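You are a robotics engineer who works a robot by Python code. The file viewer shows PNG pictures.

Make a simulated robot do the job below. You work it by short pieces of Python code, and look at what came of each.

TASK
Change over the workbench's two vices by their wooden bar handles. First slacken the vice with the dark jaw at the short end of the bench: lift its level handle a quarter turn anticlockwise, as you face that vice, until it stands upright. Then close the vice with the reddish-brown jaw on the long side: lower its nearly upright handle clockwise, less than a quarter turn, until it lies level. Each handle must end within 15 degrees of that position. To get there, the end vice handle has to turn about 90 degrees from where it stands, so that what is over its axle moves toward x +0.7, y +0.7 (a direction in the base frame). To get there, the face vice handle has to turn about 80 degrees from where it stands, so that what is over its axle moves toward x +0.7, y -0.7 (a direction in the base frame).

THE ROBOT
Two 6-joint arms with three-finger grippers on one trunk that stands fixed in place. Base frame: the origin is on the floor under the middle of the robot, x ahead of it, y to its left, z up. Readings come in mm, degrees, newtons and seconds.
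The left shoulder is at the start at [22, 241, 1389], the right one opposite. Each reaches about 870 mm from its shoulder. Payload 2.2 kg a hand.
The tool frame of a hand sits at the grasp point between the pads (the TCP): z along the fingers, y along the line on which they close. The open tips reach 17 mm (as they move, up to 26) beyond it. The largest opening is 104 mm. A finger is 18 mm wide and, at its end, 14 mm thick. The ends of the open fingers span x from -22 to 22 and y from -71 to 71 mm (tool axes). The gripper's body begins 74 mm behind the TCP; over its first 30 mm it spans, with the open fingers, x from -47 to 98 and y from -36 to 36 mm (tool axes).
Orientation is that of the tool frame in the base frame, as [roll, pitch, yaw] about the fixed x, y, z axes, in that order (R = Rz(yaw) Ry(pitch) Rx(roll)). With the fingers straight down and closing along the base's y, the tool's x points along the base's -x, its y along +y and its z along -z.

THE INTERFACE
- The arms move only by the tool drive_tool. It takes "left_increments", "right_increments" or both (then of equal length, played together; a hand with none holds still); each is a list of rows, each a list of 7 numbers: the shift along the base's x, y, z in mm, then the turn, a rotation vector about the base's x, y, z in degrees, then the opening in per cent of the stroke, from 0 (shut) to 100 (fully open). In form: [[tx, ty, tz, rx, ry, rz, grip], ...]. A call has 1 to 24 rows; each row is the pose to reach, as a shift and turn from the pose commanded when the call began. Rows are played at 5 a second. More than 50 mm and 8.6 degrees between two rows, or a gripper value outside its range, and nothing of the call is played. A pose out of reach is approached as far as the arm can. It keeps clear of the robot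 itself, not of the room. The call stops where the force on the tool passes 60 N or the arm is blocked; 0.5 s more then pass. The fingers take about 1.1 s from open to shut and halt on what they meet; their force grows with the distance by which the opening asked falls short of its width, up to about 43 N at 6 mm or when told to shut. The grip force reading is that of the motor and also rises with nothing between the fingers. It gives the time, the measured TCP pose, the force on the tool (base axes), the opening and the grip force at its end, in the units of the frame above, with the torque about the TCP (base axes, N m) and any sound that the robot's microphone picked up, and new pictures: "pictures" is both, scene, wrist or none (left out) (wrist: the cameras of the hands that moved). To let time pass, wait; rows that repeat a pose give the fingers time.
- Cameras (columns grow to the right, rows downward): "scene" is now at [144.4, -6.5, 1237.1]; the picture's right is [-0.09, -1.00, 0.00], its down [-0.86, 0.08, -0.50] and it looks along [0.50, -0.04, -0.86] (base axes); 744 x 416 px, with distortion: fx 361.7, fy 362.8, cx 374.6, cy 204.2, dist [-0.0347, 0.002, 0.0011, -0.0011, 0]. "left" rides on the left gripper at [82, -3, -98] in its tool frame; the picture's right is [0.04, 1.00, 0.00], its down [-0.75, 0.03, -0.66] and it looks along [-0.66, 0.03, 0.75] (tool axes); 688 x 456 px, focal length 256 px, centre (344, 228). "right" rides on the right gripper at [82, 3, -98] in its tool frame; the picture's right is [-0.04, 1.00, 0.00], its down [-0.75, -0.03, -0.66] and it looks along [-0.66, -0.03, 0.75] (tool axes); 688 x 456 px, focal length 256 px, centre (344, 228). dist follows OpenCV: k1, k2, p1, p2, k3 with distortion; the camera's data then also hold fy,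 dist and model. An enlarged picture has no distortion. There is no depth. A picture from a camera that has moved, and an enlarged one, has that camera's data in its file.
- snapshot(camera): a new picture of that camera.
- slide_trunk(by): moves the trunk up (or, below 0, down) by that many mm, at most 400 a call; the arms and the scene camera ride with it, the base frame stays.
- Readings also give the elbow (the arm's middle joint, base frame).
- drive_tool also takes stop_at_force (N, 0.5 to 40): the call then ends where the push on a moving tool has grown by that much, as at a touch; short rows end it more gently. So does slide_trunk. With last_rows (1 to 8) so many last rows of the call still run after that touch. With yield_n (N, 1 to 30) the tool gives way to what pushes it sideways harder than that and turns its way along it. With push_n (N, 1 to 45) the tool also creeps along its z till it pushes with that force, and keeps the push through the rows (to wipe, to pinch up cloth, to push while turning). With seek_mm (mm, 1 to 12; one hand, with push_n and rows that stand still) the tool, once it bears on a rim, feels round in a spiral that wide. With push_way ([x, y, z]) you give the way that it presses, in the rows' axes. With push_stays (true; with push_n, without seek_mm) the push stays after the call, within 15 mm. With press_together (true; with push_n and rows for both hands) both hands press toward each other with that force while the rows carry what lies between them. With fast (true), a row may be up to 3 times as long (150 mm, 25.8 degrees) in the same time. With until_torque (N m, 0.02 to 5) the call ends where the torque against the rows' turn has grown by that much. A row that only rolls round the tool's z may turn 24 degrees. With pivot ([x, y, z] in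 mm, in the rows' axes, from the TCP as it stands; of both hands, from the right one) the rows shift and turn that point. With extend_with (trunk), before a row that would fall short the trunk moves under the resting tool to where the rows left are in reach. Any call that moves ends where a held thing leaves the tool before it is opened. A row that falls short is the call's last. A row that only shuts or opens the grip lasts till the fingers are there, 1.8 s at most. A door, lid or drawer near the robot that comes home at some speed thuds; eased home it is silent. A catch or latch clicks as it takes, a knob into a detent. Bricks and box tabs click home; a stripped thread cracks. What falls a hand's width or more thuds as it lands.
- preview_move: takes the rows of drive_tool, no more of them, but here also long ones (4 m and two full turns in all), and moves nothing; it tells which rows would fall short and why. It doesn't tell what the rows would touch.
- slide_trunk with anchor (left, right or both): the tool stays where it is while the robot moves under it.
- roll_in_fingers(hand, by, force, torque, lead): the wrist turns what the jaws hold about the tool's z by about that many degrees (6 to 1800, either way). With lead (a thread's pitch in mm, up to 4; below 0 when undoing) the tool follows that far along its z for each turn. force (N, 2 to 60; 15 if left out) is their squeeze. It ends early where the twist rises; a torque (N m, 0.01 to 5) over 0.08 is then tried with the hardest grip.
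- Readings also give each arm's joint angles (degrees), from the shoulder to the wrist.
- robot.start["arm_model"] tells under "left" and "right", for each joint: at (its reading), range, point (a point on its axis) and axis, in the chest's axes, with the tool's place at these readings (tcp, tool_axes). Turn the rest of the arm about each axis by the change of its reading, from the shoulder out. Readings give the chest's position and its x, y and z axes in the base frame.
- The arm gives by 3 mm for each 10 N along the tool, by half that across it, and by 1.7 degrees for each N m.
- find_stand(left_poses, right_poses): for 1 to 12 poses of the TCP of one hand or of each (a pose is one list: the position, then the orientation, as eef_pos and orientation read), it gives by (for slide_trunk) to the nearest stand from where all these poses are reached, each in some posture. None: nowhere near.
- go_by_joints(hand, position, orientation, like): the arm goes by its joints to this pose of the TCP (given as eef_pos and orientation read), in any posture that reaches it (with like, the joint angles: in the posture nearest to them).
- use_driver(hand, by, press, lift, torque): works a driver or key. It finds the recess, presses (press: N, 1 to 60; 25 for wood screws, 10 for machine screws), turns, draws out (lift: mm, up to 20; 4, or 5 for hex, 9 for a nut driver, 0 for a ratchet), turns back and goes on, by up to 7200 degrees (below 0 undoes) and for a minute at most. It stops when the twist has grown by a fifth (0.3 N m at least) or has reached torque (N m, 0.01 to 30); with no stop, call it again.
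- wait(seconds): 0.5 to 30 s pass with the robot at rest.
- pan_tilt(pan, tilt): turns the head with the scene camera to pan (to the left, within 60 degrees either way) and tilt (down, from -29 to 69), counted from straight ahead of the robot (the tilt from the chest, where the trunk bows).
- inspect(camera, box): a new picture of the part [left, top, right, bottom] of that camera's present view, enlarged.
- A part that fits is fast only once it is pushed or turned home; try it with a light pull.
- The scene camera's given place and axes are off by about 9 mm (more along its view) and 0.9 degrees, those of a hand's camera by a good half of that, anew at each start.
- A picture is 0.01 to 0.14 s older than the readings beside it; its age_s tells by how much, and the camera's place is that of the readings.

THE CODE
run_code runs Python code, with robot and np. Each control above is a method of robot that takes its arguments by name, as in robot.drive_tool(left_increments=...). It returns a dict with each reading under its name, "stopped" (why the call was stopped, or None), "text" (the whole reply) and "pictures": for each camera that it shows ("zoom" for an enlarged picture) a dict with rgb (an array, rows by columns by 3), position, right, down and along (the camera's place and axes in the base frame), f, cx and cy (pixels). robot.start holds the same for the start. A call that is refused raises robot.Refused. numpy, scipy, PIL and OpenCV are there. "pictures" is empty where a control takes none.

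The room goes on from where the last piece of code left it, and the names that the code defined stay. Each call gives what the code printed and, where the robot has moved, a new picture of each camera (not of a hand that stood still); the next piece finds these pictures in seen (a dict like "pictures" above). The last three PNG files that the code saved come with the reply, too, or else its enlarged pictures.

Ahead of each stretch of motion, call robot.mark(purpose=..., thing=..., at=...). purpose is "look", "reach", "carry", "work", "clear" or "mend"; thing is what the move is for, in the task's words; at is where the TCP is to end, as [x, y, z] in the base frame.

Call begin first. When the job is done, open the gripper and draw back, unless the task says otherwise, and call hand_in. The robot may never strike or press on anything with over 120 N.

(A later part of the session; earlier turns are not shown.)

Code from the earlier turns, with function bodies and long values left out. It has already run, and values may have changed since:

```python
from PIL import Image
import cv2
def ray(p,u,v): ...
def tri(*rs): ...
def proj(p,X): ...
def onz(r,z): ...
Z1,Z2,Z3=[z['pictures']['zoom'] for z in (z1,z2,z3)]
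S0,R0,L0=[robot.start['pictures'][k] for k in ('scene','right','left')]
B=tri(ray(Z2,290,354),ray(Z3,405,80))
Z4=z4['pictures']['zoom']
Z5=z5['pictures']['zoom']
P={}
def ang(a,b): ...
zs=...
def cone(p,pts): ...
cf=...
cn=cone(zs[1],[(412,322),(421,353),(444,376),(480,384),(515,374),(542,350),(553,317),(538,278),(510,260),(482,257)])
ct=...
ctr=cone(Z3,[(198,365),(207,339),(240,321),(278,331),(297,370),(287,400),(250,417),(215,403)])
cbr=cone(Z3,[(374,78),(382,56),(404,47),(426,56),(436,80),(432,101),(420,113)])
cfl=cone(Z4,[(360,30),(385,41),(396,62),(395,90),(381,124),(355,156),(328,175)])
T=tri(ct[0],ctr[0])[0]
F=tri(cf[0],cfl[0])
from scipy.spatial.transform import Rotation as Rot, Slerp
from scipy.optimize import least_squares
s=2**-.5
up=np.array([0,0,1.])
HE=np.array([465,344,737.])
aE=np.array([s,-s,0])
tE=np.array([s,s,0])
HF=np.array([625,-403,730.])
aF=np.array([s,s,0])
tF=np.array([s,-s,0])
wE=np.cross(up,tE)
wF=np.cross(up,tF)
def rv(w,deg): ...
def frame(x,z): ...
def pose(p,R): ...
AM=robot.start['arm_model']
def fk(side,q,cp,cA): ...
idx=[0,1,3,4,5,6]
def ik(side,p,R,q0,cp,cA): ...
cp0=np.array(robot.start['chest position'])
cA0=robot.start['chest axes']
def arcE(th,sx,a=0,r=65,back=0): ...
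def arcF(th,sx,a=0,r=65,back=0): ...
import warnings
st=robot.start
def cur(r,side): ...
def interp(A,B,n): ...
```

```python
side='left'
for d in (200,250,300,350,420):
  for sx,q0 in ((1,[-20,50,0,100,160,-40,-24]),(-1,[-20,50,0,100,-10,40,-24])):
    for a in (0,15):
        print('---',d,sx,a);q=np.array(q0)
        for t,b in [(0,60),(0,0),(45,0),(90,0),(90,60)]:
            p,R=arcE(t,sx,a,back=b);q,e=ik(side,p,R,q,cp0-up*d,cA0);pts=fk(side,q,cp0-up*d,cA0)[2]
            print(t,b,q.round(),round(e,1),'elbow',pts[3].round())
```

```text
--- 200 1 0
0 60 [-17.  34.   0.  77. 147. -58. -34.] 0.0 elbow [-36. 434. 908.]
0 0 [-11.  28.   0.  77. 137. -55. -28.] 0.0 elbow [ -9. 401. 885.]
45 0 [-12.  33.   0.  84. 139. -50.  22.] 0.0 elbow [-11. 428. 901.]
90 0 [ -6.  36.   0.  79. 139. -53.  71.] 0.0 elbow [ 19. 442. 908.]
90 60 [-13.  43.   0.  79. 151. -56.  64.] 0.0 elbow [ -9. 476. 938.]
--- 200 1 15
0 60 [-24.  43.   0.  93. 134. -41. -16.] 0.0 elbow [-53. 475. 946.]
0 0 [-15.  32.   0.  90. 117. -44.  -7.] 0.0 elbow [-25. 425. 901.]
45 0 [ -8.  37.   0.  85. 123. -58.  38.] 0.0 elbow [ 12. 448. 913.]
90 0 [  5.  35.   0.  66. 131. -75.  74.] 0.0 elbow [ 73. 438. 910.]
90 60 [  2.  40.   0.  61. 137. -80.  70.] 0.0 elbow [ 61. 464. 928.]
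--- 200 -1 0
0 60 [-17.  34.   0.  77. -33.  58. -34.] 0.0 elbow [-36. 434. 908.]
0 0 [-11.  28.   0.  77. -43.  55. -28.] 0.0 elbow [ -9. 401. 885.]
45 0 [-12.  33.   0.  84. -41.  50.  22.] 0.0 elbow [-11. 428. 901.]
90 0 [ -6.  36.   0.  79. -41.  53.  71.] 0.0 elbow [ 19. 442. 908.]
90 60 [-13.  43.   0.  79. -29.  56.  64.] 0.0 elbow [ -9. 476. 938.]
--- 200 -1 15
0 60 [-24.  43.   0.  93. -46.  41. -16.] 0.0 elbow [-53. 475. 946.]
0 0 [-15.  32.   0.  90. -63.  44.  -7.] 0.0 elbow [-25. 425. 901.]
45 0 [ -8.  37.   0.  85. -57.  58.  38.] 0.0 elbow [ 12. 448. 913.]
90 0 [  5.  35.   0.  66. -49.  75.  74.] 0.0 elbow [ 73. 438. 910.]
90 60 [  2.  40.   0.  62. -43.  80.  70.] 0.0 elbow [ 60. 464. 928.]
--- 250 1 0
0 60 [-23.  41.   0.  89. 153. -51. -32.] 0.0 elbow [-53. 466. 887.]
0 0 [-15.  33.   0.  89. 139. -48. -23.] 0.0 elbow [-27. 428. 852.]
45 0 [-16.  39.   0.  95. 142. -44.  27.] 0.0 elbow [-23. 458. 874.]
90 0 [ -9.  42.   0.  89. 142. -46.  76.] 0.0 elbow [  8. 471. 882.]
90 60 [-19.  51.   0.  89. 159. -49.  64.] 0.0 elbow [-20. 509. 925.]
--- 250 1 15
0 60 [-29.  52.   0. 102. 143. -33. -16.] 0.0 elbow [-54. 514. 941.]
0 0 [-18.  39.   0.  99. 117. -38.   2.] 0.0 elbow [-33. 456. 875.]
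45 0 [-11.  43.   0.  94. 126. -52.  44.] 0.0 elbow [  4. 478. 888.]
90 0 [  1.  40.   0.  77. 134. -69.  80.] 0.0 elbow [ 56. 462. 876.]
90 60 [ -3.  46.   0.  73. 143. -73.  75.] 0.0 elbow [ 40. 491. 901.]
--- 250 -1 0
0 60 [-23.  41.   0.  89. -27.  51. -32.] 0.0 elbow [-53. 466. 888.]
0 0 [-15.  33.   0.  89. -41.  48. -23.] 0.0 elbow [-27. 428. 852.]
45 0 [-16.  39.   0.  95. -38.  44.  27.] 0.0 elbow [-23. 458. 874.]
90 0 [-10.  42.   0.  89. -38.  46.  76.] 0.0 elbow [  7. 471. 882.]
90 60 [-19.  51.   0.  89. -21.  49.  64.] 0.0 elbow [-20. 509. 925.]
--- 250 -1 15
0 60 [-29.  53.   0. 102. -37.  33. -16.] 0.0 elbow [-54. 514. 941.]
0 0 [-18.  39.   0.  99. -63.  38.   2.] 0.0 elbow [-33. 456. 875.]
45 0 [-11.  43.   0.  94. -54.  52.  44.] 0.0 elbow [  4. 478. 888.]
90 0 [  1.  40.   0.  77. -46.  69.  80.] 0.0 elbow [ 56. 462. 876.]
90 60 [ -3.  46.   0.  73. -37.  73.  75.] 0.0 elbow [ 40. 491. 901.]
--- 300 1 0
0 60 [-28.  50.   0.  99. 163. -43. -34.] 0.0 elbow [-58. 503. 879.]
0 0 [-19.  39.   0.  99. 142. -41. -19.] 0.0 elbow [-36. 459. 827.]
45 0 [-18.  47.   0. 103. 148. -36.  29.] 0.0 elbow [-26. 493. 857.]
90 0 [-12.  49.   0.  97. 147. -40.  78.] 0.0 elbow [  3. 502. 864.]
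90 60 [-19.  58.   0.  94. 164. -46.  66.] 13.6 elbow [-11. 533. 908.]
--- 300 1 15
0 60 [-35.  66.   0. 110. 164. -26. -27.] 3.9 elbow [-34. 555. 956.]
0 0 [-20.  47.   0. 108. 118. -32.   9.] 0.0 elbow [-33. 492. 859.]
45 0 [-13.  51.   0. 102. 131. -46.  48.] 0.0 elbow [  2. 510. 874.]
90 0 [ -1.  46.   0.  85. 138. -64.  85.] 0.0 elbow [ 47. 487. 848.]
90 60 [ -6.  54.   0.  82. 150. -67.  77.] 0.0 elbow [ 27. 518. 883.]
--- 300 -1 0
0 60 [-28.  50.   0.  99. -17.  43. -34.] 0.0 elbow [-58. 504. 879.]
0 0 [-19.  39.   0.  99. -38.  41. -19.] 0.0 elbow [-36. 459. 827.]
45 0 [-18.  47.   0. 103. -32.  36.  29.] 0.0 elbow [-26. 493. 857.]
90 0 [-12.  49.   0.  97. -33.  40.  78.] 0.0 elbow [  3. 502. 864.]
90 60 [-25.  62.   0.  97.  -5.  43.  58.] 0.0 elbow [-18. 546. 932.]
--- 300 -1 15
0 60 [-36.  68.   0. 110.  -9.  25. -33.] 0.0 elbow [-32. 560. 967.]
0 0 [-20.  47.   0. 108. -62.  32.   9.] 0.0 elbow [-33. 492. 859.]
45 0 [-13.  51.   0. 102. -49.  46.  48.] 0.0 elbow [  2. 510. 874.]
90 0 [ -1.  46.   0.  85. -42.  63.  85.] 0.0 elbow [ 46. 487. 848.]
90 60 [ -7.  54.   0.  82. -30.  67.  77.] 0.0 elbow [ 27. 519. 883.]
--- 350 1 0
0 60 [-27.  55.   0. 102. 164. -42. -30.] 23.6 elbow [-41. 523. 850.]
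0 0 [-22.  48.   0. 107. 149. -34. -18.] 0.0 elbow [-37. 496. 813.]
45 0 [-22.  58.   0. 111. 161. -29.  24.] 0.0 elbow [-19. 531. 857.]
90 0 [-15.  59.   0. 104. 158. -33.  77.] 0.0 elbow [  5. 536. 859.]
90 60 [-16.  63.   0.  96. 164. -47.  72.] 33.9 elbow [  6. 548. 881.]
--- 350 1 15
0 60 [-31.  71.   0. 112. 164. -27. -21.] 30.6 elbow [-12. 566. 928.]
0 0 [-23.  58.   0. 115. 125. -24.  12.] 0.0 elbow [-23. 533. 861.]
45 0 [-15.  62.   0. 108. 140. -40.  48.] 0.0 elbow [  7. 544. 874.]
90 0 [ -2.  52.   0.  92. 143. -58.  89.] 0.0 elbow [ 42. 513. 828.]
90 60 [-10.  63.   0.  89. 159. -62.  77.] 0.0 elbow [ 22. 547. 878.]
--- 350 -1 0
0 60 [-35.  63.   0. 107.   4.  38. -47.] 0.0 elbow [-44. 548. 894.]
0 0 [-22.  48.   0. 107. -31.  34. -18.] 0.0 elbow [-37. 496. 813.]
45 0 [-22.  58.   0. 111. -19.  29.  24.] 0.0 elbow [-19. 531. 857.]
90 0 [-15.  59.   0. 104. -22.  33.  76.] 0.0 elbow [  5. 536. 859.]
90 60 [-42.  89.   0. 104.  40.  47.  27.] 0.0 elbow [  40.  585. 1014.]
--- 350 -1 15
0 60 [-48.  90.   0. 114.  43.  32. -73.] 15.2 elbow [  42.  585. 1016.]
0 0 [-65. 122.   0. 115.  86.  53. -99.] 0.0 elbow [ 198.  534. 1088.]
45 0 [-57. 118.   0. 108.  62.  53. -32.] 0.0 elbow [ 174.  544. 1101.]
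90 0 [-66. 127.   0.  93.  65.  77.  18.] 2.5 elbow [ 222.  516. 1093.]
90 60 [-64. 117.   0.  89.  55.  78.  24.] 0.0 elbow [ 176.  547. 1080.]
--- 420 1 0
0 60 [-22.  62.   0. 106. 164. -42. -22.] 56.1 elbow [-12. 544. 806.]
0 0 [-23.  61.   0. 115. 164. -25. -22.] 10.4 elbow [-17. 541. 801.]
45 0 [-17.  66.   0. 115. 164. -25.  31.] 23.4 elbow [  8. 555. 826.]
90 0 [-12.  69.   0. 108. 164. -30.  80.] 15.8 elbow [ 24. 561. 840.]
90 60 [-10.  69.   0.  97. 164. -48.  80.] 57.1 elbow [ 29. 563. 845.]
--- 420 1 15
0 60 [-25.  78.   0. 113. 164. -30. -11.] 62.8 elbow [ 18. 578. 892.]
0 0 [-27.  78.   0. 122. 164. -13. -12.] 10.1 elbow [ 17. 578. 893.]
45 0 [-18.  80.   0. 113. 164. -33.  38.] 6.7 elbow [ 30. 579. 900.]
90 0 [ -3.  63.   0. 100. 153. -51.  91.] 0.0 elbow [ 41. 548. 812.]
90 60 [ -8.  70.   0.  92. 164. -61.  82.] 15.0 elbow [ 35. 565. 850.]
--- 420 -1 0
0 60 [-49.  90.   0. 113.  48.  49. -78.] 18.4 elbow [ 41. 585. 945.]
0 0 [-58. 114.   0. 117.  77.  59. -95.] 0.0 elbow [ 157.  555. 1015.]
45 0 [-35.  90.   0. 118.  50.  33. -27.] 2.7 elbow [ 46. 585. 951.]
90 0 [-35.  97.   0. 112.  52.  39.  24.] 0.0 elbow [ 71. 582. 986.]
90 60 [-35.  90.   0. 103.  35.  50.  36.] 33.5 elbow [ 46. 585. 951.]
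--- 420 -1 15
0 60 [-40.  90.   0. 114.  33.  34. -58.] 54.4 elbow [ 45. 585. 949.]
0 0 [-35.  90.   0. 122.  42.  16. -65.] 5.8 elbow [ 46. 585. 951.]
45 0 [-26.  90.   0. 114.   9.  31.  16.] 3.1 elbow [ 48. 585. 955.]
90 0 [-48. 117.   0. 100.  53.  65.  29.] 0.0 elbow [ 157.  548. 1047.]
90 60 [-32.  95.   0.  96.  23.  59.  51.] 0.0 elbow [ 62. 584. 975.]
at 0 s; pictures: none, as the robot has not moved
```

```python
def rows(start,poses,grips):
    if np.isscalar(grips): grips=[grips]*len(poses)
    return [[float(v) for v in list(p-start[0])+list(np.degrees(Rot.from_matrix(R@start[1].T).as_rotvec()))+[g]] for (p,R),g in zip(poses,grips)]
def steps(start,poses):
    L=[start]+list(poses)
    return max(np.linalg.norm(a[0]-b[0]) for a,b in zip(L,L[1:])),max(np.degrees(Rot.from_matrix(a[1]@b[1].T).magnitude()) for a,b in zip(L,L[1:]))
def ease(n,k=3):
    v=np.minimum(1,np.minimum(np.arange(1,n+1),np.arange(n,0,-1))/k);return np.cumsum(v)/v.sum()
paths={}
for side,pre,d,qg in (('left',arcE(0,1,0,back=70),200,[-17,34,0,77,147,-58,-34]),('right',arcF(12,-1,0,back=70),420,[23,48,0,65,130,-63,-72])):
    q0=np.array(st[side+'_joint angles']);A=cur(st,side);goal=pre[0]+up*d
    q1,e=ik(side,goal,pre[1],qg,cp0,cA0);print(q1,e)
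    sl=Slerp([0,1],Rot.from_matrix([A[1],pre[1]]))
    out=[];q=q0
    for t in ease(18):
        pj,Rj,_=fk(side,q0+(q1-q0)*t,cp0,cA0)
        p=A[0]+(goal-A[0])*t;R=sl(min(t,1)).as_matrix()
        if side=='left':
            R=rv([0,-1,0],22*np.sin(np.pi*min(t,1)**.85))@R
        q,e=ik(side,p,R,q,cp0,cA0);out.append((p,R))
        print(round(t,2),p.round(),pj.round(),R[:,2],Rj[:,2],q.round(),round(e,1))
    paths[side]=out;print(steps(A,out))
g=np.linspace(100,60,18)
rl=rows(cur(st,'left'),paths['left'],g);rr=rows(cur(st,'right'),paths['right'],g)
print(robot.preview_move(left_increments=rl,right_increments=rr)['text'])
```

```text
[-18.24  35.02   0.    76.72 148.3  -58.91 -34.79] 1.3953227366296938e-13
0.02 [ 616.  113. 1139.] [ 618.  108. 1127.] [ 0.06 -0.03 -1.  ] [-0.01 -0.05 -1.  ] [  56.  -14.    0.   62.   -7. -115.    9.] 0.1
0.06 [ 606.  123. 1130.] [ 613.  108. 1098.] [ 0.15 -0.09 -0.98] [-0.02 -0.14 -0.99] [  49.  -13.    0.   74.   -5. -114.    8.] 0.0
0.12 [ 590.  138. 1118.] [ 603.  108. 1058.] [ 0.27 -0.18 -0.95] [-0.04 -0.28 -0.96] [  40.  -10.    0.   87.    1. -111.    9.] 0.0
0.19 [ 574.  153. 1105.] [ 589.  110. 1023.] [ 0.37 -0.27 -0.89] [-0.05 -0.41 -0.91] [  33.   -6.    0.   97.   10. -106.   12.] 0.0
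0.25 [ 558.  168. 1092.] [573. 113. 995.] [ 0.45 -0.35 -0.82] [-0.05 -0.53 -0.85] [ 26.  -0.   0. 103.  20. -99.  14.] 0.0
0.31 [ 543.  183. 1079.] [556. 118. 971.] [ 0.52 -0.42 -0.75] [-0.03 -0.64 -0.77] [ 19.   6.   0. 108.  31. -90.  17.] 0.0
0.38 [ 527.  198. 1066.] [538. 126. 953.] [ 0.56 -0.49 -0.67] [-0.   -0.73 -0.68] [ 13.  13.   0. 110.  41. -80.  18.] 0.0
0.44 [ 511.  213. 1053.] [519. 136. 940.] [ 0.59 -0.55 -0.59] [ 0.04 -0.81 -0.59] [  7.  19.   0. 110.  52. -70.  17.] 0.0
0.5 [ 495.  228. 1040.] [501. 149. 931.] [ 0.61 -0.61 -0.51] [ 0.09 -0.86 -0.49] [  1.  25.   0. 108.  63. -60.  14.] 0.0
0.56 [ 480.  243. 1027.] [483. 166. 925.] [ 0.62 -0.65 -0.43] [ 0.15 -0.9  -0.4 ] [ -3.  29.   0. 106.  75. -52.   8.] 0.0
0.62 [ 464.  258. 1014.] [465. 185. 923.] [ 0.63 -0.69 -0.36] [ 0.22 -0.92 -0.31] [ -7.  33.   0. 103.  89. -47.  -0.] 0.0
0.69 [ 448.  273. 1002.] [447. 207. 923.] [ 0.63 -0.72 -0.29] [ 0.3  -0.93 -0.23] [-10.  35.   0.  99. 103. -45. -10.] 0.0
0.75 [432. 288. 989.] [431. 232. 925.] [ 0.64 -0.74 -0.22] [ 0.38 -0.91 -0.15] [-13.  36.   0.  95. 116. -45. -19.] 0.0
0.81 [417. 303. 976.] [415. 258. 928.] [ 0.65 -0.74 -0.16] [ 0.47 -0.88 -0.09] [-15.  36.   0.  91. 127. -48. -25.] 0.0
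0.88 [401. 318. 963.] [399. 287. 931.] [ 0.66 -0.74 -0.1 ] [ 0.55 -0.83 -0.05] [-16.  36.   0.  86. 135. -51. -30.] 0.0
0.94 [385. 333. 950.] [384. 317. 934.] [ 0.68 -0.73 -0.05] [ 0.63 -0.78 -0.01] [-17.  36.   0.  82. 142. -55. -33.] 0.0
0.98 [375. 343. 941.] [374. 337. 936.] [ 0.7  -0.72 -0.02] [ 0.68 -0.73 -0.  ] [-18.  35.   0.  78. 146. -58. -34.] 0.0
1.0 [370. 348. 937.] [370. 348. 937.] [ 0.71 -0.71  0.  ] [ 0.71 -0.71  0.  ] [-18.  35.   0.  77. 148. -59. -35.] 0.0
(np.float64(25.279748936460404), np.float64(9.05352138992561))
[ 23.46  48.99   0.    67.49 130.42 -62.19 -69.45] 7.772001731209387e-12
0.02 [ 555. -309. 1032.] [ 555. -307. 1025.] [ 0.03  0.02 -1.  ] [ 0.01  0.03 -1.  ] [  37.    9.    0.   78.    9. -113.   -2.] 0.0
0.06 [ 556. -316. 1039.] [ 557. -308. 1021.] [ 0.09  0.05 -1.  ] [ 0.04  0.09 -1.  ] [  36.   12.    0.   81.   14. -112.   -2.] 0.0
0.12 [ 558. -326. 1051.] [ 561. -309. 1016.] [ 0.17  0.1  -0.98] [ 0.07  0.18 -0.98] [  34.   15.    0.   85.   21. -109.   -2.] 0.0
0.19 [ 560. -335. 1063.] [ 564. -310. 1014.] [ 0.25  0.15 -0.96] [ 0.11  0.27 -0.96] [  32.   19.    0.   88.   28. -106.   -2.] 0.0
0.25 [ 562. -345. 1074.] [ 566. -311. 1015.] [ 0.33  0.2  -0.92] [ 0.14  0.35 -0.92] [  30.   24.    0.   91.   36. -101.   -2.] 0.0
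0.31 [ 564. -355. 1086.] [ 568. -314. 1019.] [ 0.4   0.26 -0.88] [ 0.18  0.44 -0.88] [ 29.  28.   0.  92.  43. -95.  -2.] 0.0
0.38 [ 566. -365. 1097.] [ 570. -317. 1026.] [ 0.47  0.31 -0.83] [ 0.22  0.52 -0.83] [ 27.  32.   0.  93.  50. -89.  -4.] 0.0
0.44 [ 568. -374. 1109.] [ 572. -322. 1036.] [ 0.53  0.36 -0.77] [ 0.27  0.59 -0.76] [ 24.  37.   0.  94.  58. -82.  -6.] 0.0
0.5 [ 570. -384. 1121.] [ 574. -328. 1048.] [ 0.58  0.41 -0.7 ] [ 0.31  0.65 -0.69] [ 23.  41.   0.  93.  65. -75.  -9.] 0.0
0.56 [ 572. -394. 1132.] [ 576. -337. 1063.] [ 0.63  0.46 -0.63] [ 0.36  0.7  -0.62] [ 21.  44.   0.  92.  73. -69. -14.] 0.0
0.62 [ 574. -404. 1144.] [ 578. -348. 1081.] [ 0.66  0.51 -0.55] [ 0.41  0.74 -0.53] [ 19.  47.   0.  90.  81. -63. -20.] 0.0
0.69 [ 575. -413. 1155.] [ 580. -361. 1100.] [ 0.69  0.55 -0.46] [ 0.46  0.77 -0.45] [ 18.  49.   0.  88.  90. -59. -27.] 0.0
0.75 [ 577. -423. 1167.] [ 582. -376. 1121.] [ 0.71  0.59 -0.38] [ 0.51  0.78 -0.36] [ 18.  50.   0.  85.  99. -56. -36.] 0.0
0.81 [ 579. -433. 1179.] [ 583. -394. 1143.] [ 0.73  0.63 -0.28] [ 0.56  0.78 -0.27] [ 18.  51.   0.  82. 109. -55. -45.] 0.0
0.88 [ 581. -443. 1190.] [ 584. -415. 1166.] [ 0.73  0.66 -0.19] [ 0.61  0.77 -0.17] [ 19.  51.   0.  78. 117. -56. -54.] 0.0
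0.94 [ 583. -452. 1202.] [ 585. -437. 1190.] [ 0.72  0.68 -0.1 ] [ 0.66  0.75 -0.09] [ 21.  50.   0.  73. 124. -58. -62.] 0.0
0.98 [ 584. -459. 1210.] [ 585. -454. 1206.] [ 0.71  0.7  -0.03] [ 0.69  0.72 -0.03] [ 22.  49.   0.  69. 129. -61. -67.] 0.0
1.0 [ 585. -462. 1214.] [ 585. -462. 1214.] [ 0.71  0.71 -0.  ] [ 0.71  0.71 -0.  ] [ 23.  49.   0.  67. 130. -62. -69.] 0.0
(np.float64(15.285392356140456), np.float64(5.91417341534585))
every row is in reach
at 0 s; pictures: scene
```

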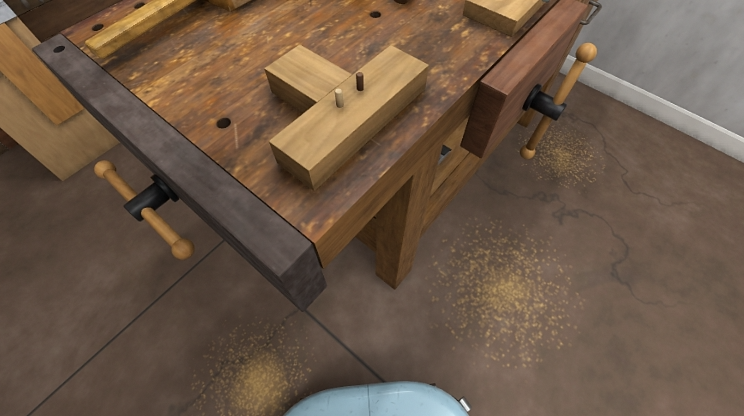

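```python
N=20;cmd={}
for side,pre,d in (('left',arcE(0,1,0,back=70),200),('right',arcF(12,-1,0,back=70),430)):
    A=cur(st,side);goal=pre[0]+up*d;sl=Slerp([0,1],Rot.from_matrix([A[1],pre[1]]));out=[]
    for t in np.minimum(ease(N),1):
        R=sl(t).as_matrix()
        if side=='left': R=rv([0,-1,0],22*np.sin(np.pi*t**.85))@R
        out.append((A[0]+(goal-A[0])*t,R))
    paths[side]=out;cmd[side]=out[-1];print(steps(A,out))
g=np.linspace(100,60,N)
robot.mark(purpose='reach',thing='end vice handle (the right hand goes above the face vice handle)',at=[float(v) for v in cmd['left'][0]])
r=robot.drive_tool(left_increments=rows(cur(st,'left'),paths['left'],g),right_increments=rows(cur(st,'right'),paths['right'],g))
print(r['text'])
```

```text
(np.float64(22.47088794352035), np.float64(8.164770017742304))
(np.float64(14.013910204601132), np.float64(5.257043035862978))
time: 4.7
left_eef_pos: [368.5, 347.5, 935.7]
left_orientation: [-89.9, 0.1, -135.1]
left_contact_force: [0.7, 0.9, -0.2]
left_wrist_torque: [0.03, -0.05, 0.02]
left_grip_width: 61.2
left_grasp_force: 0.1
left_joint angles: [-18.3, 35.0, 0.0, 76.5, 148.5, -59.2, -35.2]
left_elbow: [-42.0, 436.8, 1114.2]
right_eef_pos: [584.8, -463.6, 1224.5]
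right_orientation: [89.5, 78.0, 134.6]
right_contact_force: [-0.6, 0.2, 0.2]
right_wrist_torque: [0.0, -0.01, -0.02]
right_grip_width: 62.6
right_grasp_force: 0.1
right_joint angles: [23.6, 50.0, 0.0, 68.4, 130.9, -62.0, -68.3]
right_elbow: [138.8, -504.8, 1196.6]
left joints allow a turn about the tool's z of: [130.0, -200.0]
right joints allow a turn about the tool's z of: [240.0, -100.0]
trunk travel left (down, up): [-581.0, 161.0]
chest position: [1.8, 0.5, 1388.5]
chest axes: [[1.0, 0.0, -0.0064], [0.0, 1.0, 0.0001], [0.0064, -0.0001, 1.0]]
head pan, tilt: [-5.0, 59.7]
at 5 s; pictures: scene, right, left
```

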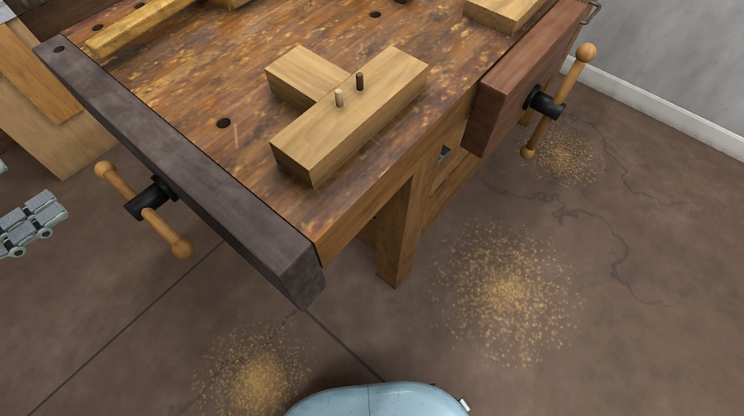

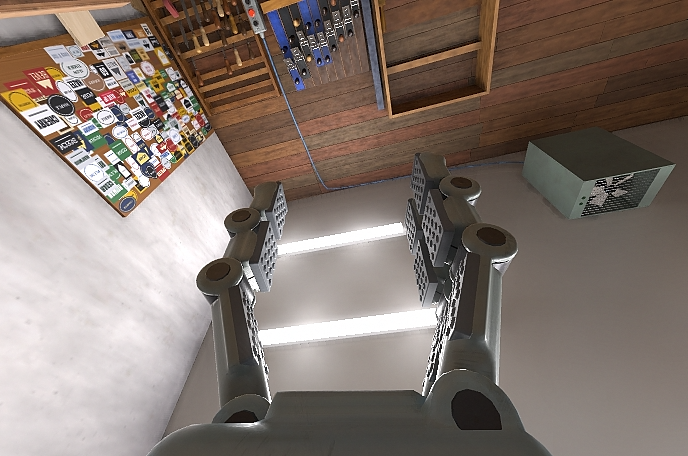

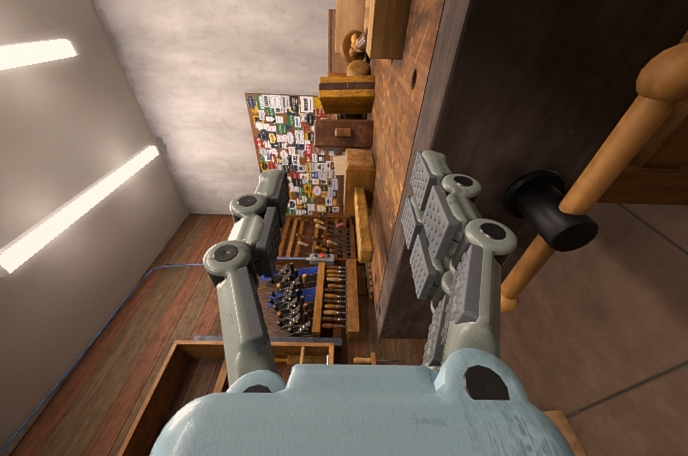

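```python
L1=seen['left'];S1=seen['scene']
print([proj(L1,HE+tE*k) for k in (-115,0,115)])
L1z=robot.inspect(camera='left',box=[480,20,688,330])['pictures']['zoom']
robot.mark(purpose='reach',thing='end vice handle',at=[float(v) for v in cmd['left'][0]-up*200])
r=robot.slide_trunk(by=-200);print(r['text'])
```

```text
[array([681.51,  94.12]), array([565.  , 235.84]), array([506.38, 307.14])]
time: 7.7
left_eef_pos: [368.1, 348.5, 737.8]
left_orientation: [-89.9, 0.1, -135.1]
left_contact_force: [-0.5, -0.8, -0.5]
left_wrist_torque: [0.01, 0.01, 0.02]
left_grip_width: 61.2
left_grasp_force: 0.0
left_joint angles: [-17.9, 36.1, 0.0, 78.6, 150.7, -58.8, -36.8]
left_elbow: [-37.3, 444.4, 920.6]
right_eef_pos: [584.7, -464.7, 1023.6]
right_orientation: [89.6, 78.1, 134.9]
right_contact_force: [0.3, 0.2, -0.1]
right_wrist_torque: [0.01, -0.05, 0.02]
right_grip_width: 62.6
right_grasp_force: 0.0
right_joint angles: [22.3, 52.9, 0.0, 72.6, 135.2, -59.3, -69.2]
right_elbow: [131.2, -514.1, 1000.9]
trunk travel left (down, up): [-381.0, 361.0]
chest position: [16.7, -0.1, 1189.5]
chest axes: [[0.9979, 0.0, -0.0654], [0.0, 1.0, 0.0001], [0.0654, -0.0001, 0.9979]]
head pan, tilt: [-5.0, 59.7]
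at 8 s; pictures: scene, right, left, 028_zoom.png
```

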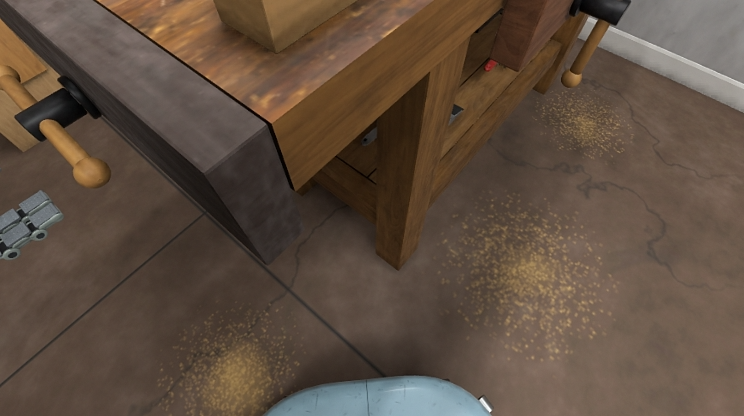

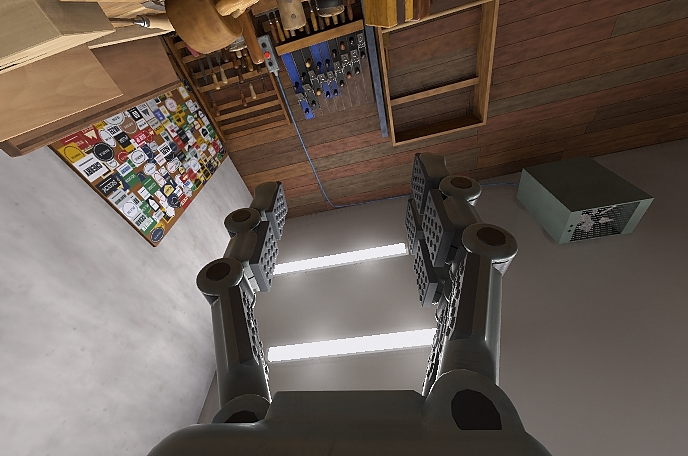

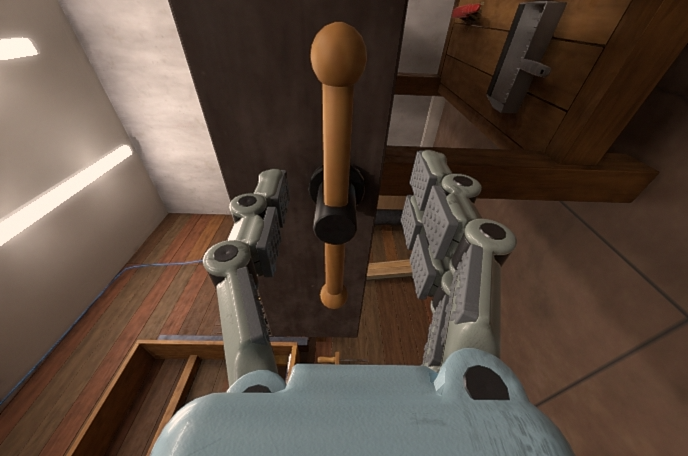

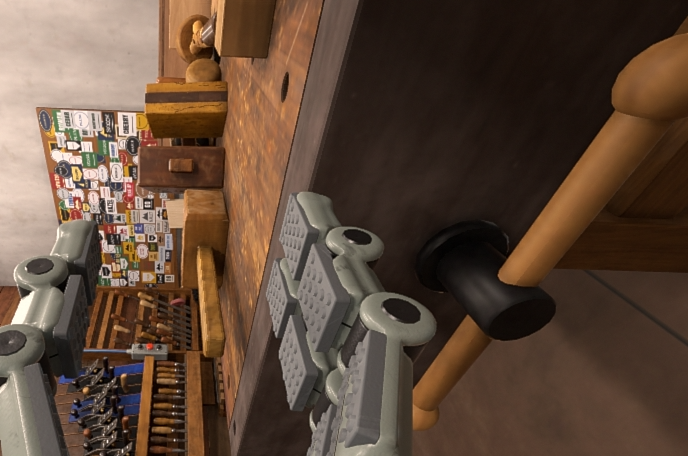

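```python
L2=seen['left'];S2=seen['scene']
print({a:b for a,b in L2.items() if a!='rgb'});print({a:b for a,b in S2.items() if a!='rgb'})
print([proj(L2,HE+tE*k) for k in (-115,0,115)],[proj(S2,HE+tE*k) for k in (-115,0,115)])
cn2=cone(L2,[(338,22),(320,30),(311,52),(314,72),(323,84),(354,84),(364,70),(367,54),(358,31)])
cf2=cone(L2,[(320,295),(324,306),(334,310),(344,306),(348,296)])
cn1=cone(L1z,[(612,92),(620,72),(640,52),(665,39),(685,34),(614,107)])
print('near L',tri(cn2[0],ray(L1,670,72)),'far L',tri(cf2[0],ray(L1,504,301)),tri(cf2[0],ray(L1,504,301),cfl[0]))
print('near S',tri(cn[0],ray(S2,92,172.5)),'far S',tri(cf[0],ray(S2,4,78)))
print('near all',tri(cn2[0],cn[0],ray(S2,92,172.5)),'far all',tri(cf2[0],cf[0],cfl[0]))
for R_ in (15.5,16,16.5,17): print(R_,cn2[0][0]+cn2[0][1]*R_/cn2[1],cf2[0][0]+cf2[0][1]*R_/cf2[1])
print('hub end',tri(ray(L1z,522,316),ray(L2,335,229)))
La=robot.inspect(camera='left',box=[270,10,410,110])['pictures']['zoom']
Lb=robot.inspect(camera='left',box=[230,150,470,320])['pictures']['zoom']
Sa=robot.inspect(camera='scene',box=[0,50,200,270])['pictures']['zoom']
```

```text
{'position': array([241.9, 358.8, 740.3]), 'right': array([-0.02, -0.03, -1.  ]), 'down': array([ 0.07,  1.  , -0.03]), 'along': array([ 1.  , -0.07, -0.02]), 'f': 256.0, 'cx': 344.0, 'cy': 228.0, 'age_s': 0.039}
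{'position': array([ 148.9,   -6.5, 1033.8]), 'right': array([-0.09, -1.  ,  0.  ]), 'down': array([-0.86,  0.08, -0.51]), 'along': array([ 0.5 , -0.04, -0.86]), 'f': 361.7, 'cx': 374.6, 'cy': 204.2, 'fy': 362.8, 'dist': array([-0.03,  0.  ,  0.  , -0.  ,  0.  ]), 'model': 'radial', 'age_s': 0.025}
[array([348.53,  80.08]), array([342.13, 229.3 ]), array([338.95, 303.35])] [array([ 91.82, 173.49]), array([ 43.15, 120.62]), array([ 4.19, 77.82])]
near L (array([383.8 , 249.16, 743.1 ]), [np.float64(0.1), np.float64(0.1)]) far L (array([541.54, 416.42, 742.95]), [np.float64(0.9), np.float64(0.9)]) (array([541.18, 418.02, 744.22]), [np.float64(2.8), np.float64(1.3), np.float64(4.0)])
near S (array([382.31, 260.23, 740.09]), [np.float64(0.2), np.float64(0.2)]) far S (array([546.68, 426.57, 736.33]), [np.float64(0.3), np.float64(0.3)])
near all (array([378.52, 255.81, 744.49]), [np.float64(2.5), np.float64(2.2), np.float64(0.4)]) far all (array([540.83, 418.87, 744.55]), [np.float64(3.8), np.float64(1.2), np.float64(3.1)])
15.5 [376.76 254.67 742.96] [529.81 413.28 742.84]
16 [381.11 251.31 743.04] [539.1  415.04 742.92]
16.5 [385.46 247.95 743.13] [548.39 416.8  743.01]
17 [389.81 244.6  743.21] [557.68 418.55 743.09]
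hub end (array([448.85, 344.49, 743.02]), [np.float64(0.5), np.float64(0.5)])
at 8 s; pictures: 031_zoom.png, 032_zoom.png, 033_zoom.png
```

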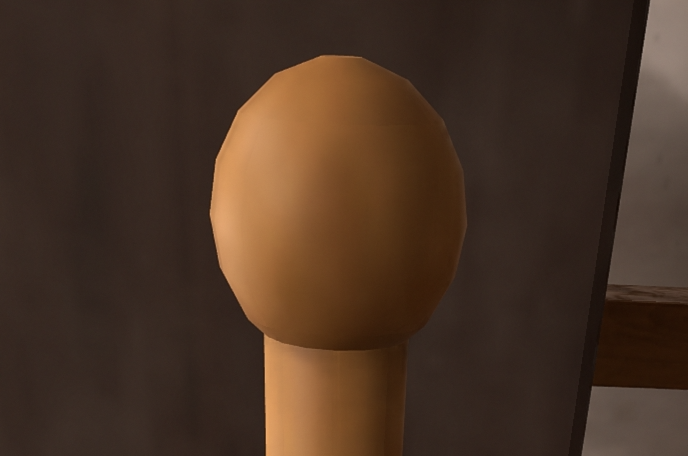

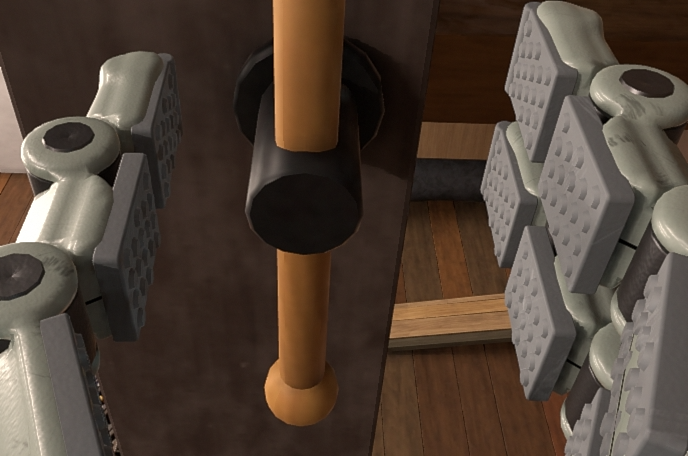

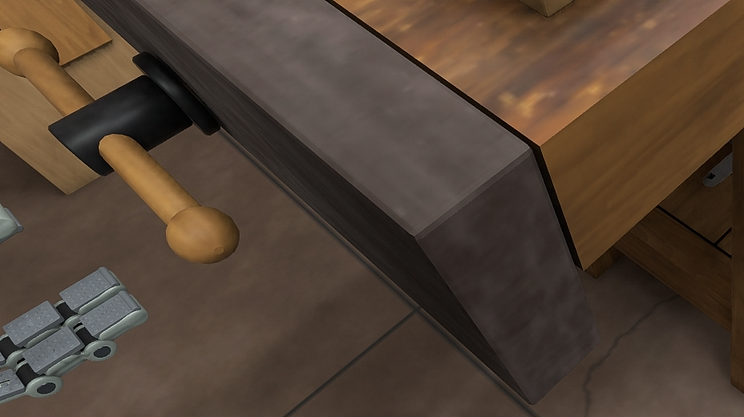

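```python
pL,RL=cur(r,'left')
w=61.2/2
def tp(x,y,z): return pL+RL@np.array([x,y,z])
def draw(p,name,k=2,box=None):
    im=cv2.resize(p['rgb'].copy(),None,fx=k,fy=k,interpolation=cv2.INTER_CUBIC)
    for xs,y in (((-22,-4),w),((4,22),w),((-9,9),-w)):
        for z in (0,25):
            a,b=[tuple(int(v) for v in proj(p,tp(x,y,z))*k) for x in xs];cv2.line(im,a,b,(255,0,0),1)
        for x in xs:
            a,b=[tuple(int(v) for v in proj(p,tp(x,y,z))*k) for z in (-30,25)];cv2.line(im,a,b,(0,255,0),1)
    if box: im=im[box[1]*k:box[3]*k,box[0]*k:box[2]*k]
    Image.fromarray(im).save(name)
draw(Sa,'a.png',4,(0,180,250,417));draw(Lb,'b.png',2)
```

```text
at 8 s; pictures: a.png, b.png
```

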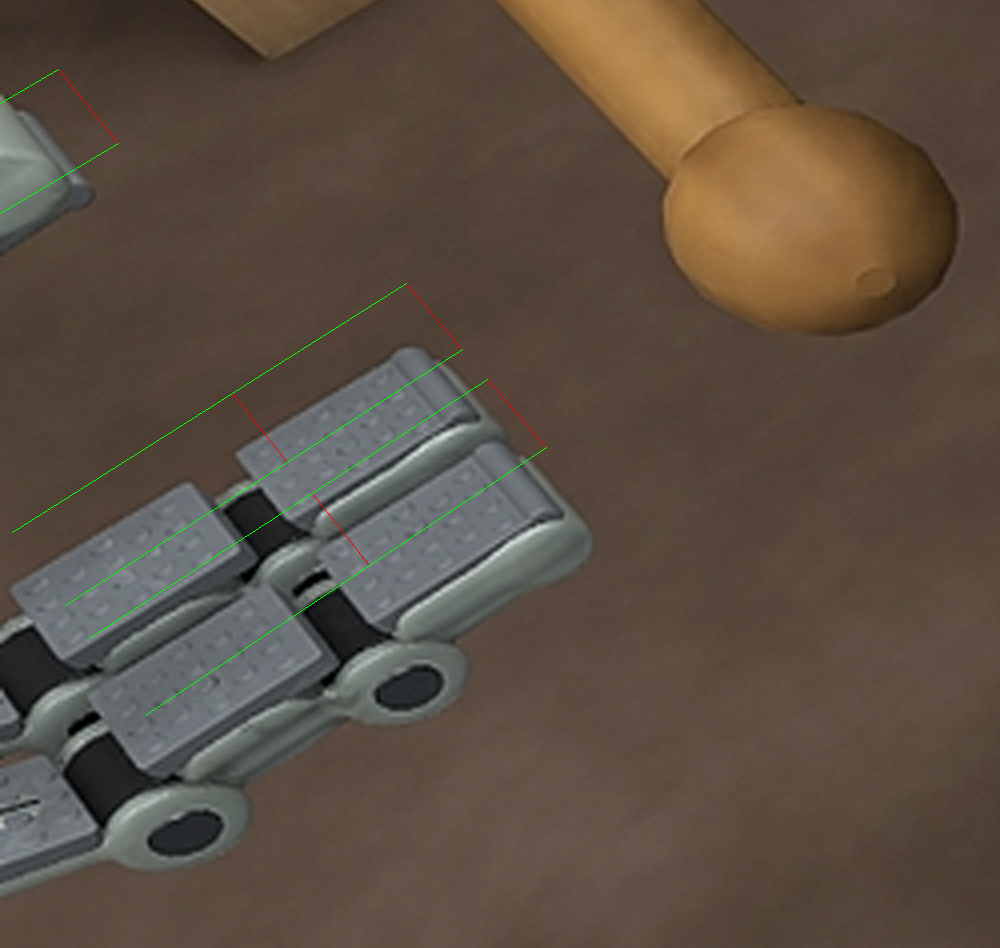

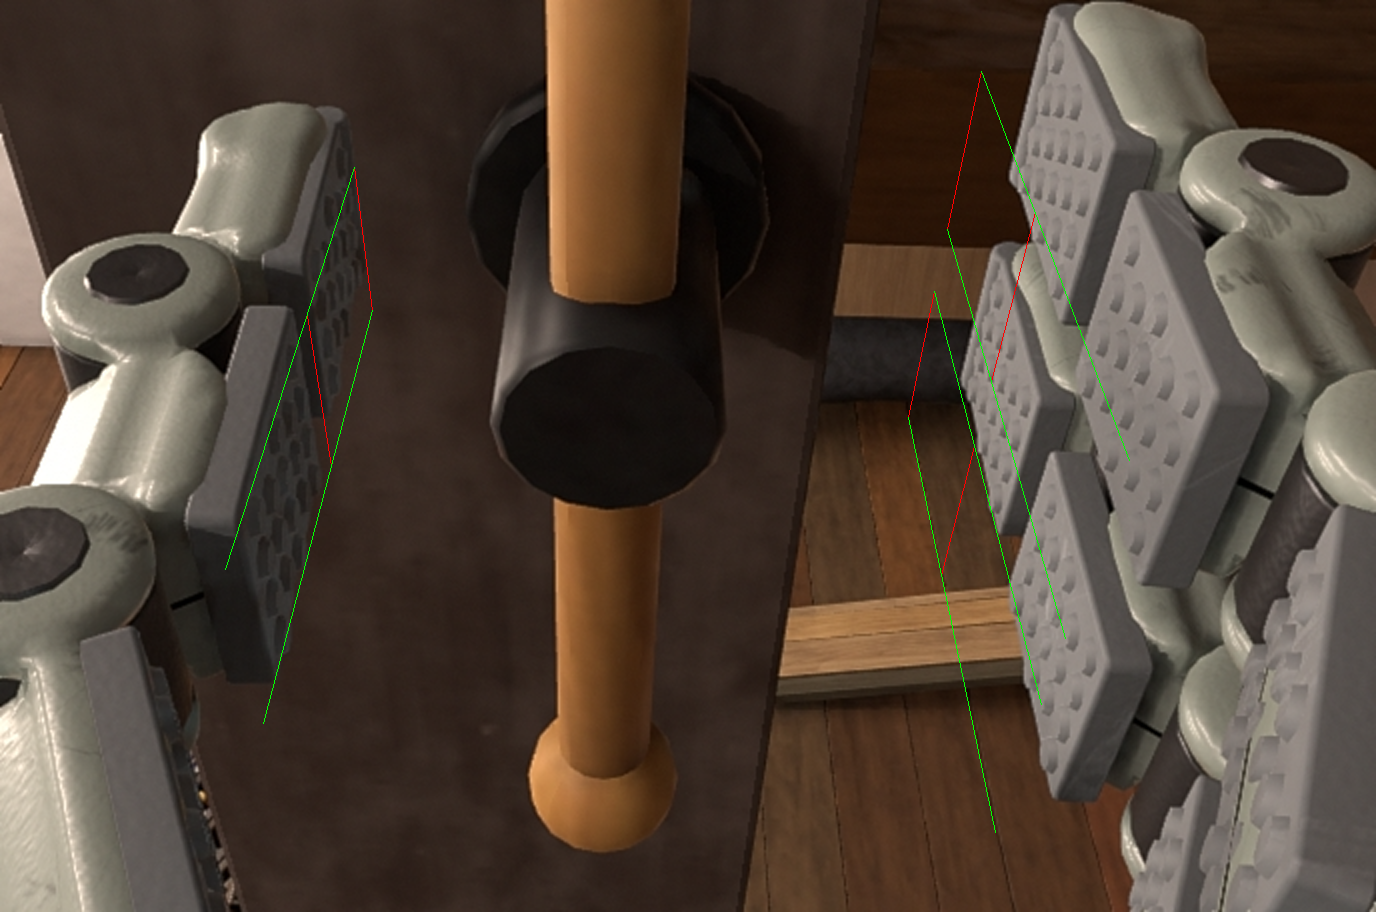

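```python
Rb=robot.inspect(camera='right',box=[230,150,470,320])['pictures']['zoom']
im=cv2.resize(Rb['rgb'],None,fx=2,fy=2,interpolation=cv2.INTER_CUBIC)
Image.fromarray((255*(im/255.)**.6).astype(np.uint8)).save('c.png')
pR,RR=cur(r,'right')
```

```text
at 8 s; pictures: c.png
```

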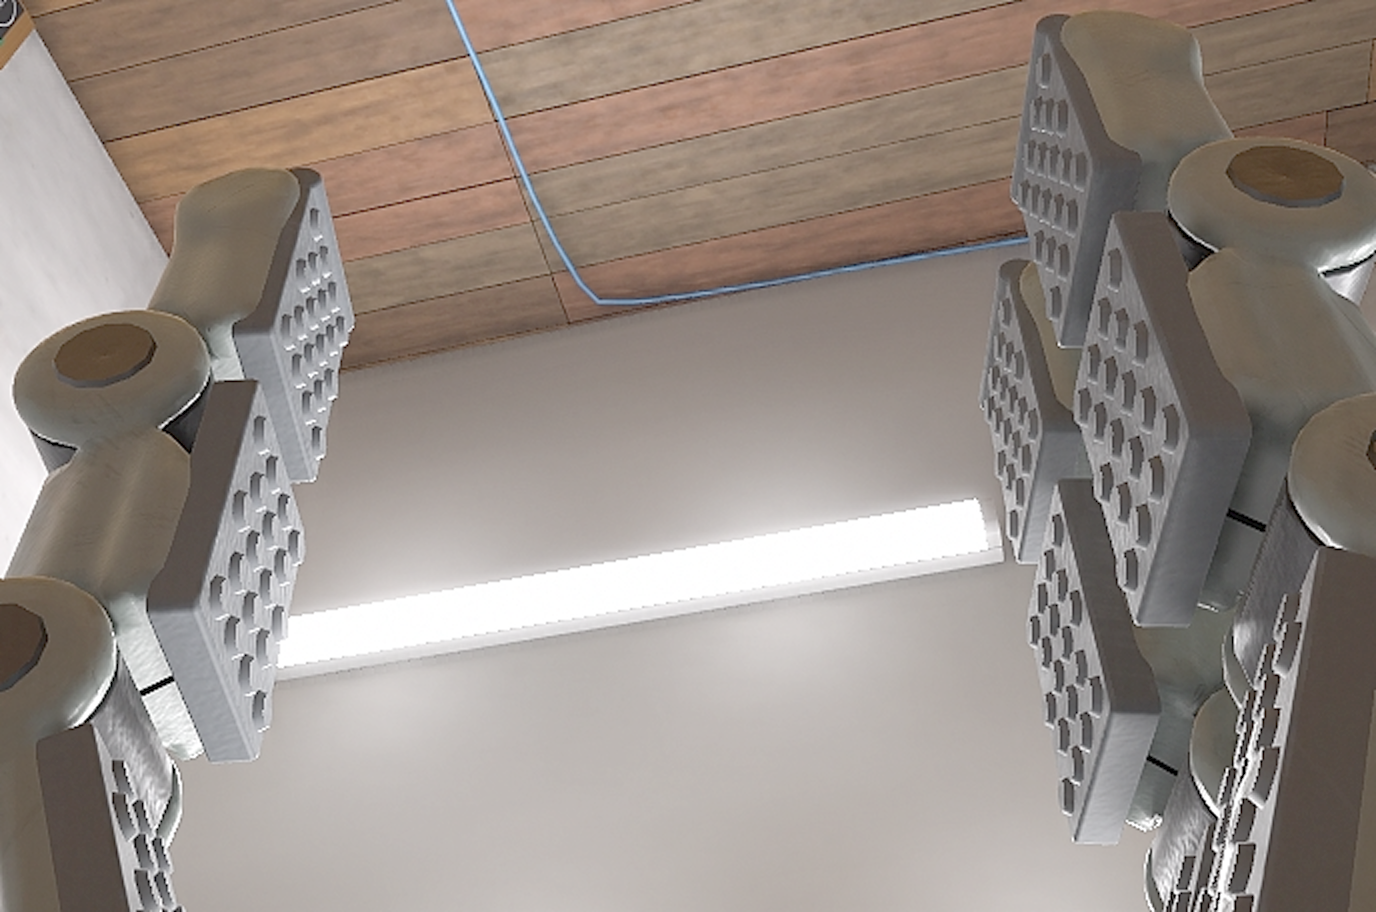

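```python
def dcam(p,d): return np.array([d@p['right'],d@p['down'],d@p['along']])
obs=[]  # cam, picture, direction in cam, target, sigma(rad)
def add(c,p,uv,t,sg=0.003):
    d=ray(p,*uv)[1] if len(uv)==2 else uv
    obs.append((c,p,dcam(p,d),t,sg))
add('S',zs[1],cn[0][1],'En',.002);add('S',Sa,(202.5,234.5),'En',.002);add('S',zs[0],cf[0][1],'Ef',.002);add('S',Sa,(22,53),'Ef')
add('L',L2,cn2[0][1],'En',.002);add('L',Lb,(301,390),'Ef',.002);add('L',L1,(670,72),'En',.01);add('L',L1,(504,301),'Ef',.008);add('L',Z4,cfl[0][1],'Ef',.004)
add('L',L1z,(522,316),'Eh',.006);add('L',Lb,(304,213),'Eh')
add('S',Z5,(127.5,104),'hole');add('L',L0,(572,166),'hole')
add('S',zs[2],ct[0][1],'Ft',.002);add('R',Z3,ctr[0][1],'Ft',.002);add('S',Z2,(290,354),'Fb',.002);add('S',S2,(571.5,78),'Fb');add('R',Z3,cbr[0][1],'Fb',.002)
add('S',Z2,(236,199),'j1');add('R',R0,(408,98),'j1',.005);add('S',Z2,(163,162),'j2');add('R',R0,(436,133),'j2',.005)
add('S',Z5,(537,149),'b1');add('L',L0,(346,45),'b1',.005)
# pads: (hand, finger, inner/outer, distal/proximal)
padS={(-1,'o','d'):(190,484),(-1,'i','d'):(240,545),(-1,'o','p'):(12,586),(-1,'i','p'):(58,655),(1,'i','d'):(272,590),(1,'o','d'):(325,655),(1,'i','p'):(88,695),(1,'o','p'):(142,765)}
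padL={(1,'o','d'):(1135,195),(1,'o','p'):(1225,400),(1,'i','p'):(1143,580),(1,'i','d'):(1078,360),(-1,'i','d'):(1052,455),(-1,'i','p'):(1110,660),(-1,'o','p'):(1055,797),(-1,'o','d'):(1010,590),(0,'o','d'):(290,312),(0,'o','p'):(235,535),(0,'i','p'):(272,680),(0,'i','d'):(320,470)}
padR={(1,'o','d'):(1114,215),(1,'o','p'):(1190,428),(1,'i','p'):(1138,624),(1,'i','d'):(1076,395),(-1,'i','d'):(1058,482),(-1,'i','p'):(1108,710),(-1,'o','p'):(1075,842),(-1,'o','d'):(1030,625),(0,'o','d'):(257,383),(0,'o','p'):(200,605),(0,'i','p'):(258,758),(0,'i','d'):(302,540)}
for k,(u,v) in padS.items(): add('S',Sa,(u/4,180+v/4),('L',)+k,.003)
for k,(u,v) in padL.items(): add('L',Lb,(u/2,v/2),('L',)+k,.006)
for k,(u,v) in padR.items(): add('R',Rb,(u/2,v/2),('R',)+k,.006)
def solve(verbose=True):
    names=sorted({o[3] for o in obs if isinstance(o[3],str)})
    def W(p): return np.column_stack([p['right'],p['down'],p['along']])
    X0=[tri(*[(o[1]['position'],W(o[1])@o[2]) for o in obs if o[3]==n])[0] for n in names]
    x0=np.r_[np.zeros(18),[4,22,32,-8,-32],np.ravel(X0)]
    def f(x,show=False):
        E={c:x[6*i:6*i+6] for i,c in enumerate('SLR')};xi,xo,y0,zd,zp=x[18:23];X=dict(zip(names,x[23:].reshape(-1,3)));res=[]
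        for c,p,d,t,sg in obs:
            if isinstance(t,str): Q=X[t]
            else:
                hnd,fg,io,dp=t;y=y0+(0.7 if hnd=='R' else 0)
                v=[fg*(xo if io=='o' else xi),y,0] if fg else [(xo-xi)/2*(1 if io=='o' else -1),-y,0]
                v[2]=zd if dp=='d' else zp
                Q=pL+RL@v if hnd=='L' else pR+RR@v
            v=Rot.from_rotvec(np.radians(E[c][3:])).as_matrix().T@(W(p).T@(Q-p['position'])-E[c][:3])
            e=(v/np.linalg.norm(v)-d/np.linalg.norm(d))/sg;res+=list(e)
            if show and np.linalg.norm(e)>1.5: print(c,t,e)
        for c,k in (('S',1),('L',.6),('R',.6)): res+=list(E[c]/(k*np.array([5,5,8,.6,.6,.6])))
        res+=[(X['En']-X['Ef'])@aE/2,(X['Ft']-X['Fb'])@aF/1]
        return np.array(res)
    so=least_squares(f,x0,loss='soft_l1');f(so.x,True)
    print(so.x[:18].reshape(3,6),so.x[18:23]);X=dict(zip(names,so.x[23:].reshape(-1,3)));print(X)
    print('E',(X['En']+X['Ef'])/2,X['Ef']-X['En'],'F',(X['Ft']+X['Fb'])/2,X['Ft']-X['Fb'],np.degrees(np.arctan2((X['Ft']-X['Fb'])@tF,(X['Ft']-X['Fb'])[2])))
    return X,so.x
X,xs=solve()
```

```text
L ('L', 1, 'i', 'd') [-0.46  1.42  0.19]
L ('L', 0, 'o', 'p') [-0.5  -1.83 -0.01]
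[[ 4.12 -1.07 -6.55  0.25  0.05  0.41]
 [-3.02  5.97  2.7  -0.06 -0.    0.15]
 [-2.8  -0.65  5.34  0.01 -0.03 -0.11]] [  4.88  22.23  31.82  -9.64 -32.84]
{'Ef': array([548.56, 422.21, 745.93]), 'Eh': array([452.18, 351.28, 745.72]), 'En': array([384.45, 257.29, 745.63]), 'Fb': array([ 603.44, -387.79,  627.76]), 'Ft': array([ 633.9 , -418.53,  853.11]), 'b1': array([578.27, 105.95, 903.44]), 'hole': array([729.38, 483.93, 860.16]), 'j1': array([ 541.83, -250.17,  857.45]), 'j2': array([ 576.37, -217.08,  856.87])}
E [466.51 339.75 745.78] [164.11 164.92   0.31] F [ 618.67 -403.16  740.44] [ 30.46 -30.74 225.35] 10.870490297701904
at 8 s; pictures: none, as the robot has not moved
```

```python
HE=(X['En']+X['Ef'])/2;HF=(X['Ft']+X['Fb'])/2
def line(A,B,n,k=2):
    sl=Slerp([0,1],Rot.from_matrix([A[1],B[1]]))
    return [(A[0]+(B[0]-A[0])*t,sl(t).as_matrix()) for t in np.minimum(ease(n,k),1)]
def show(r,side):
    print(r['stopped']);print('\n'.join(l for l in r['text'].split('\n') if not l.startswith(('right' if side=='left' else 'left','chest','head','trunk'))))
A=cur(r,'left');G=arcE(0,1,0,r=68,back=9)
robot.mark(purpose='reach',thing='end vice handle',at=[float(v) for v in G[0]])
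ps=line(A,G,5)+[G]
r=robot.drive_tool(left_increments=rows(A,ps,[60,57,53,49,45,0]));show(r,'left');print(G[0]);cmd['left']=G
```

```text
None
time: 9.8
left_eef_pos: [413.6, 295.5, 744.6]
left_orientation: [-90.0, -0.2, -135.1]
left_contact_force: [-0.8, -0.4, 1.1]
left_wrist_torque: [-0.1, -0.09, 0.01]
left_grip_width: 15.8
left_grasp_force: 40.3
left_joint angles: [-12.3, 29.5, 0.0, 82.1, 139.4, -53.1, -29.0]
left_elbow: [-16.0, 411.4, 889.6]
left joints allow a turn about the tool's z of: [140.0, -200.0]
[412.06 298.03 745.78]
at 10 s; pictures: scene, left
```

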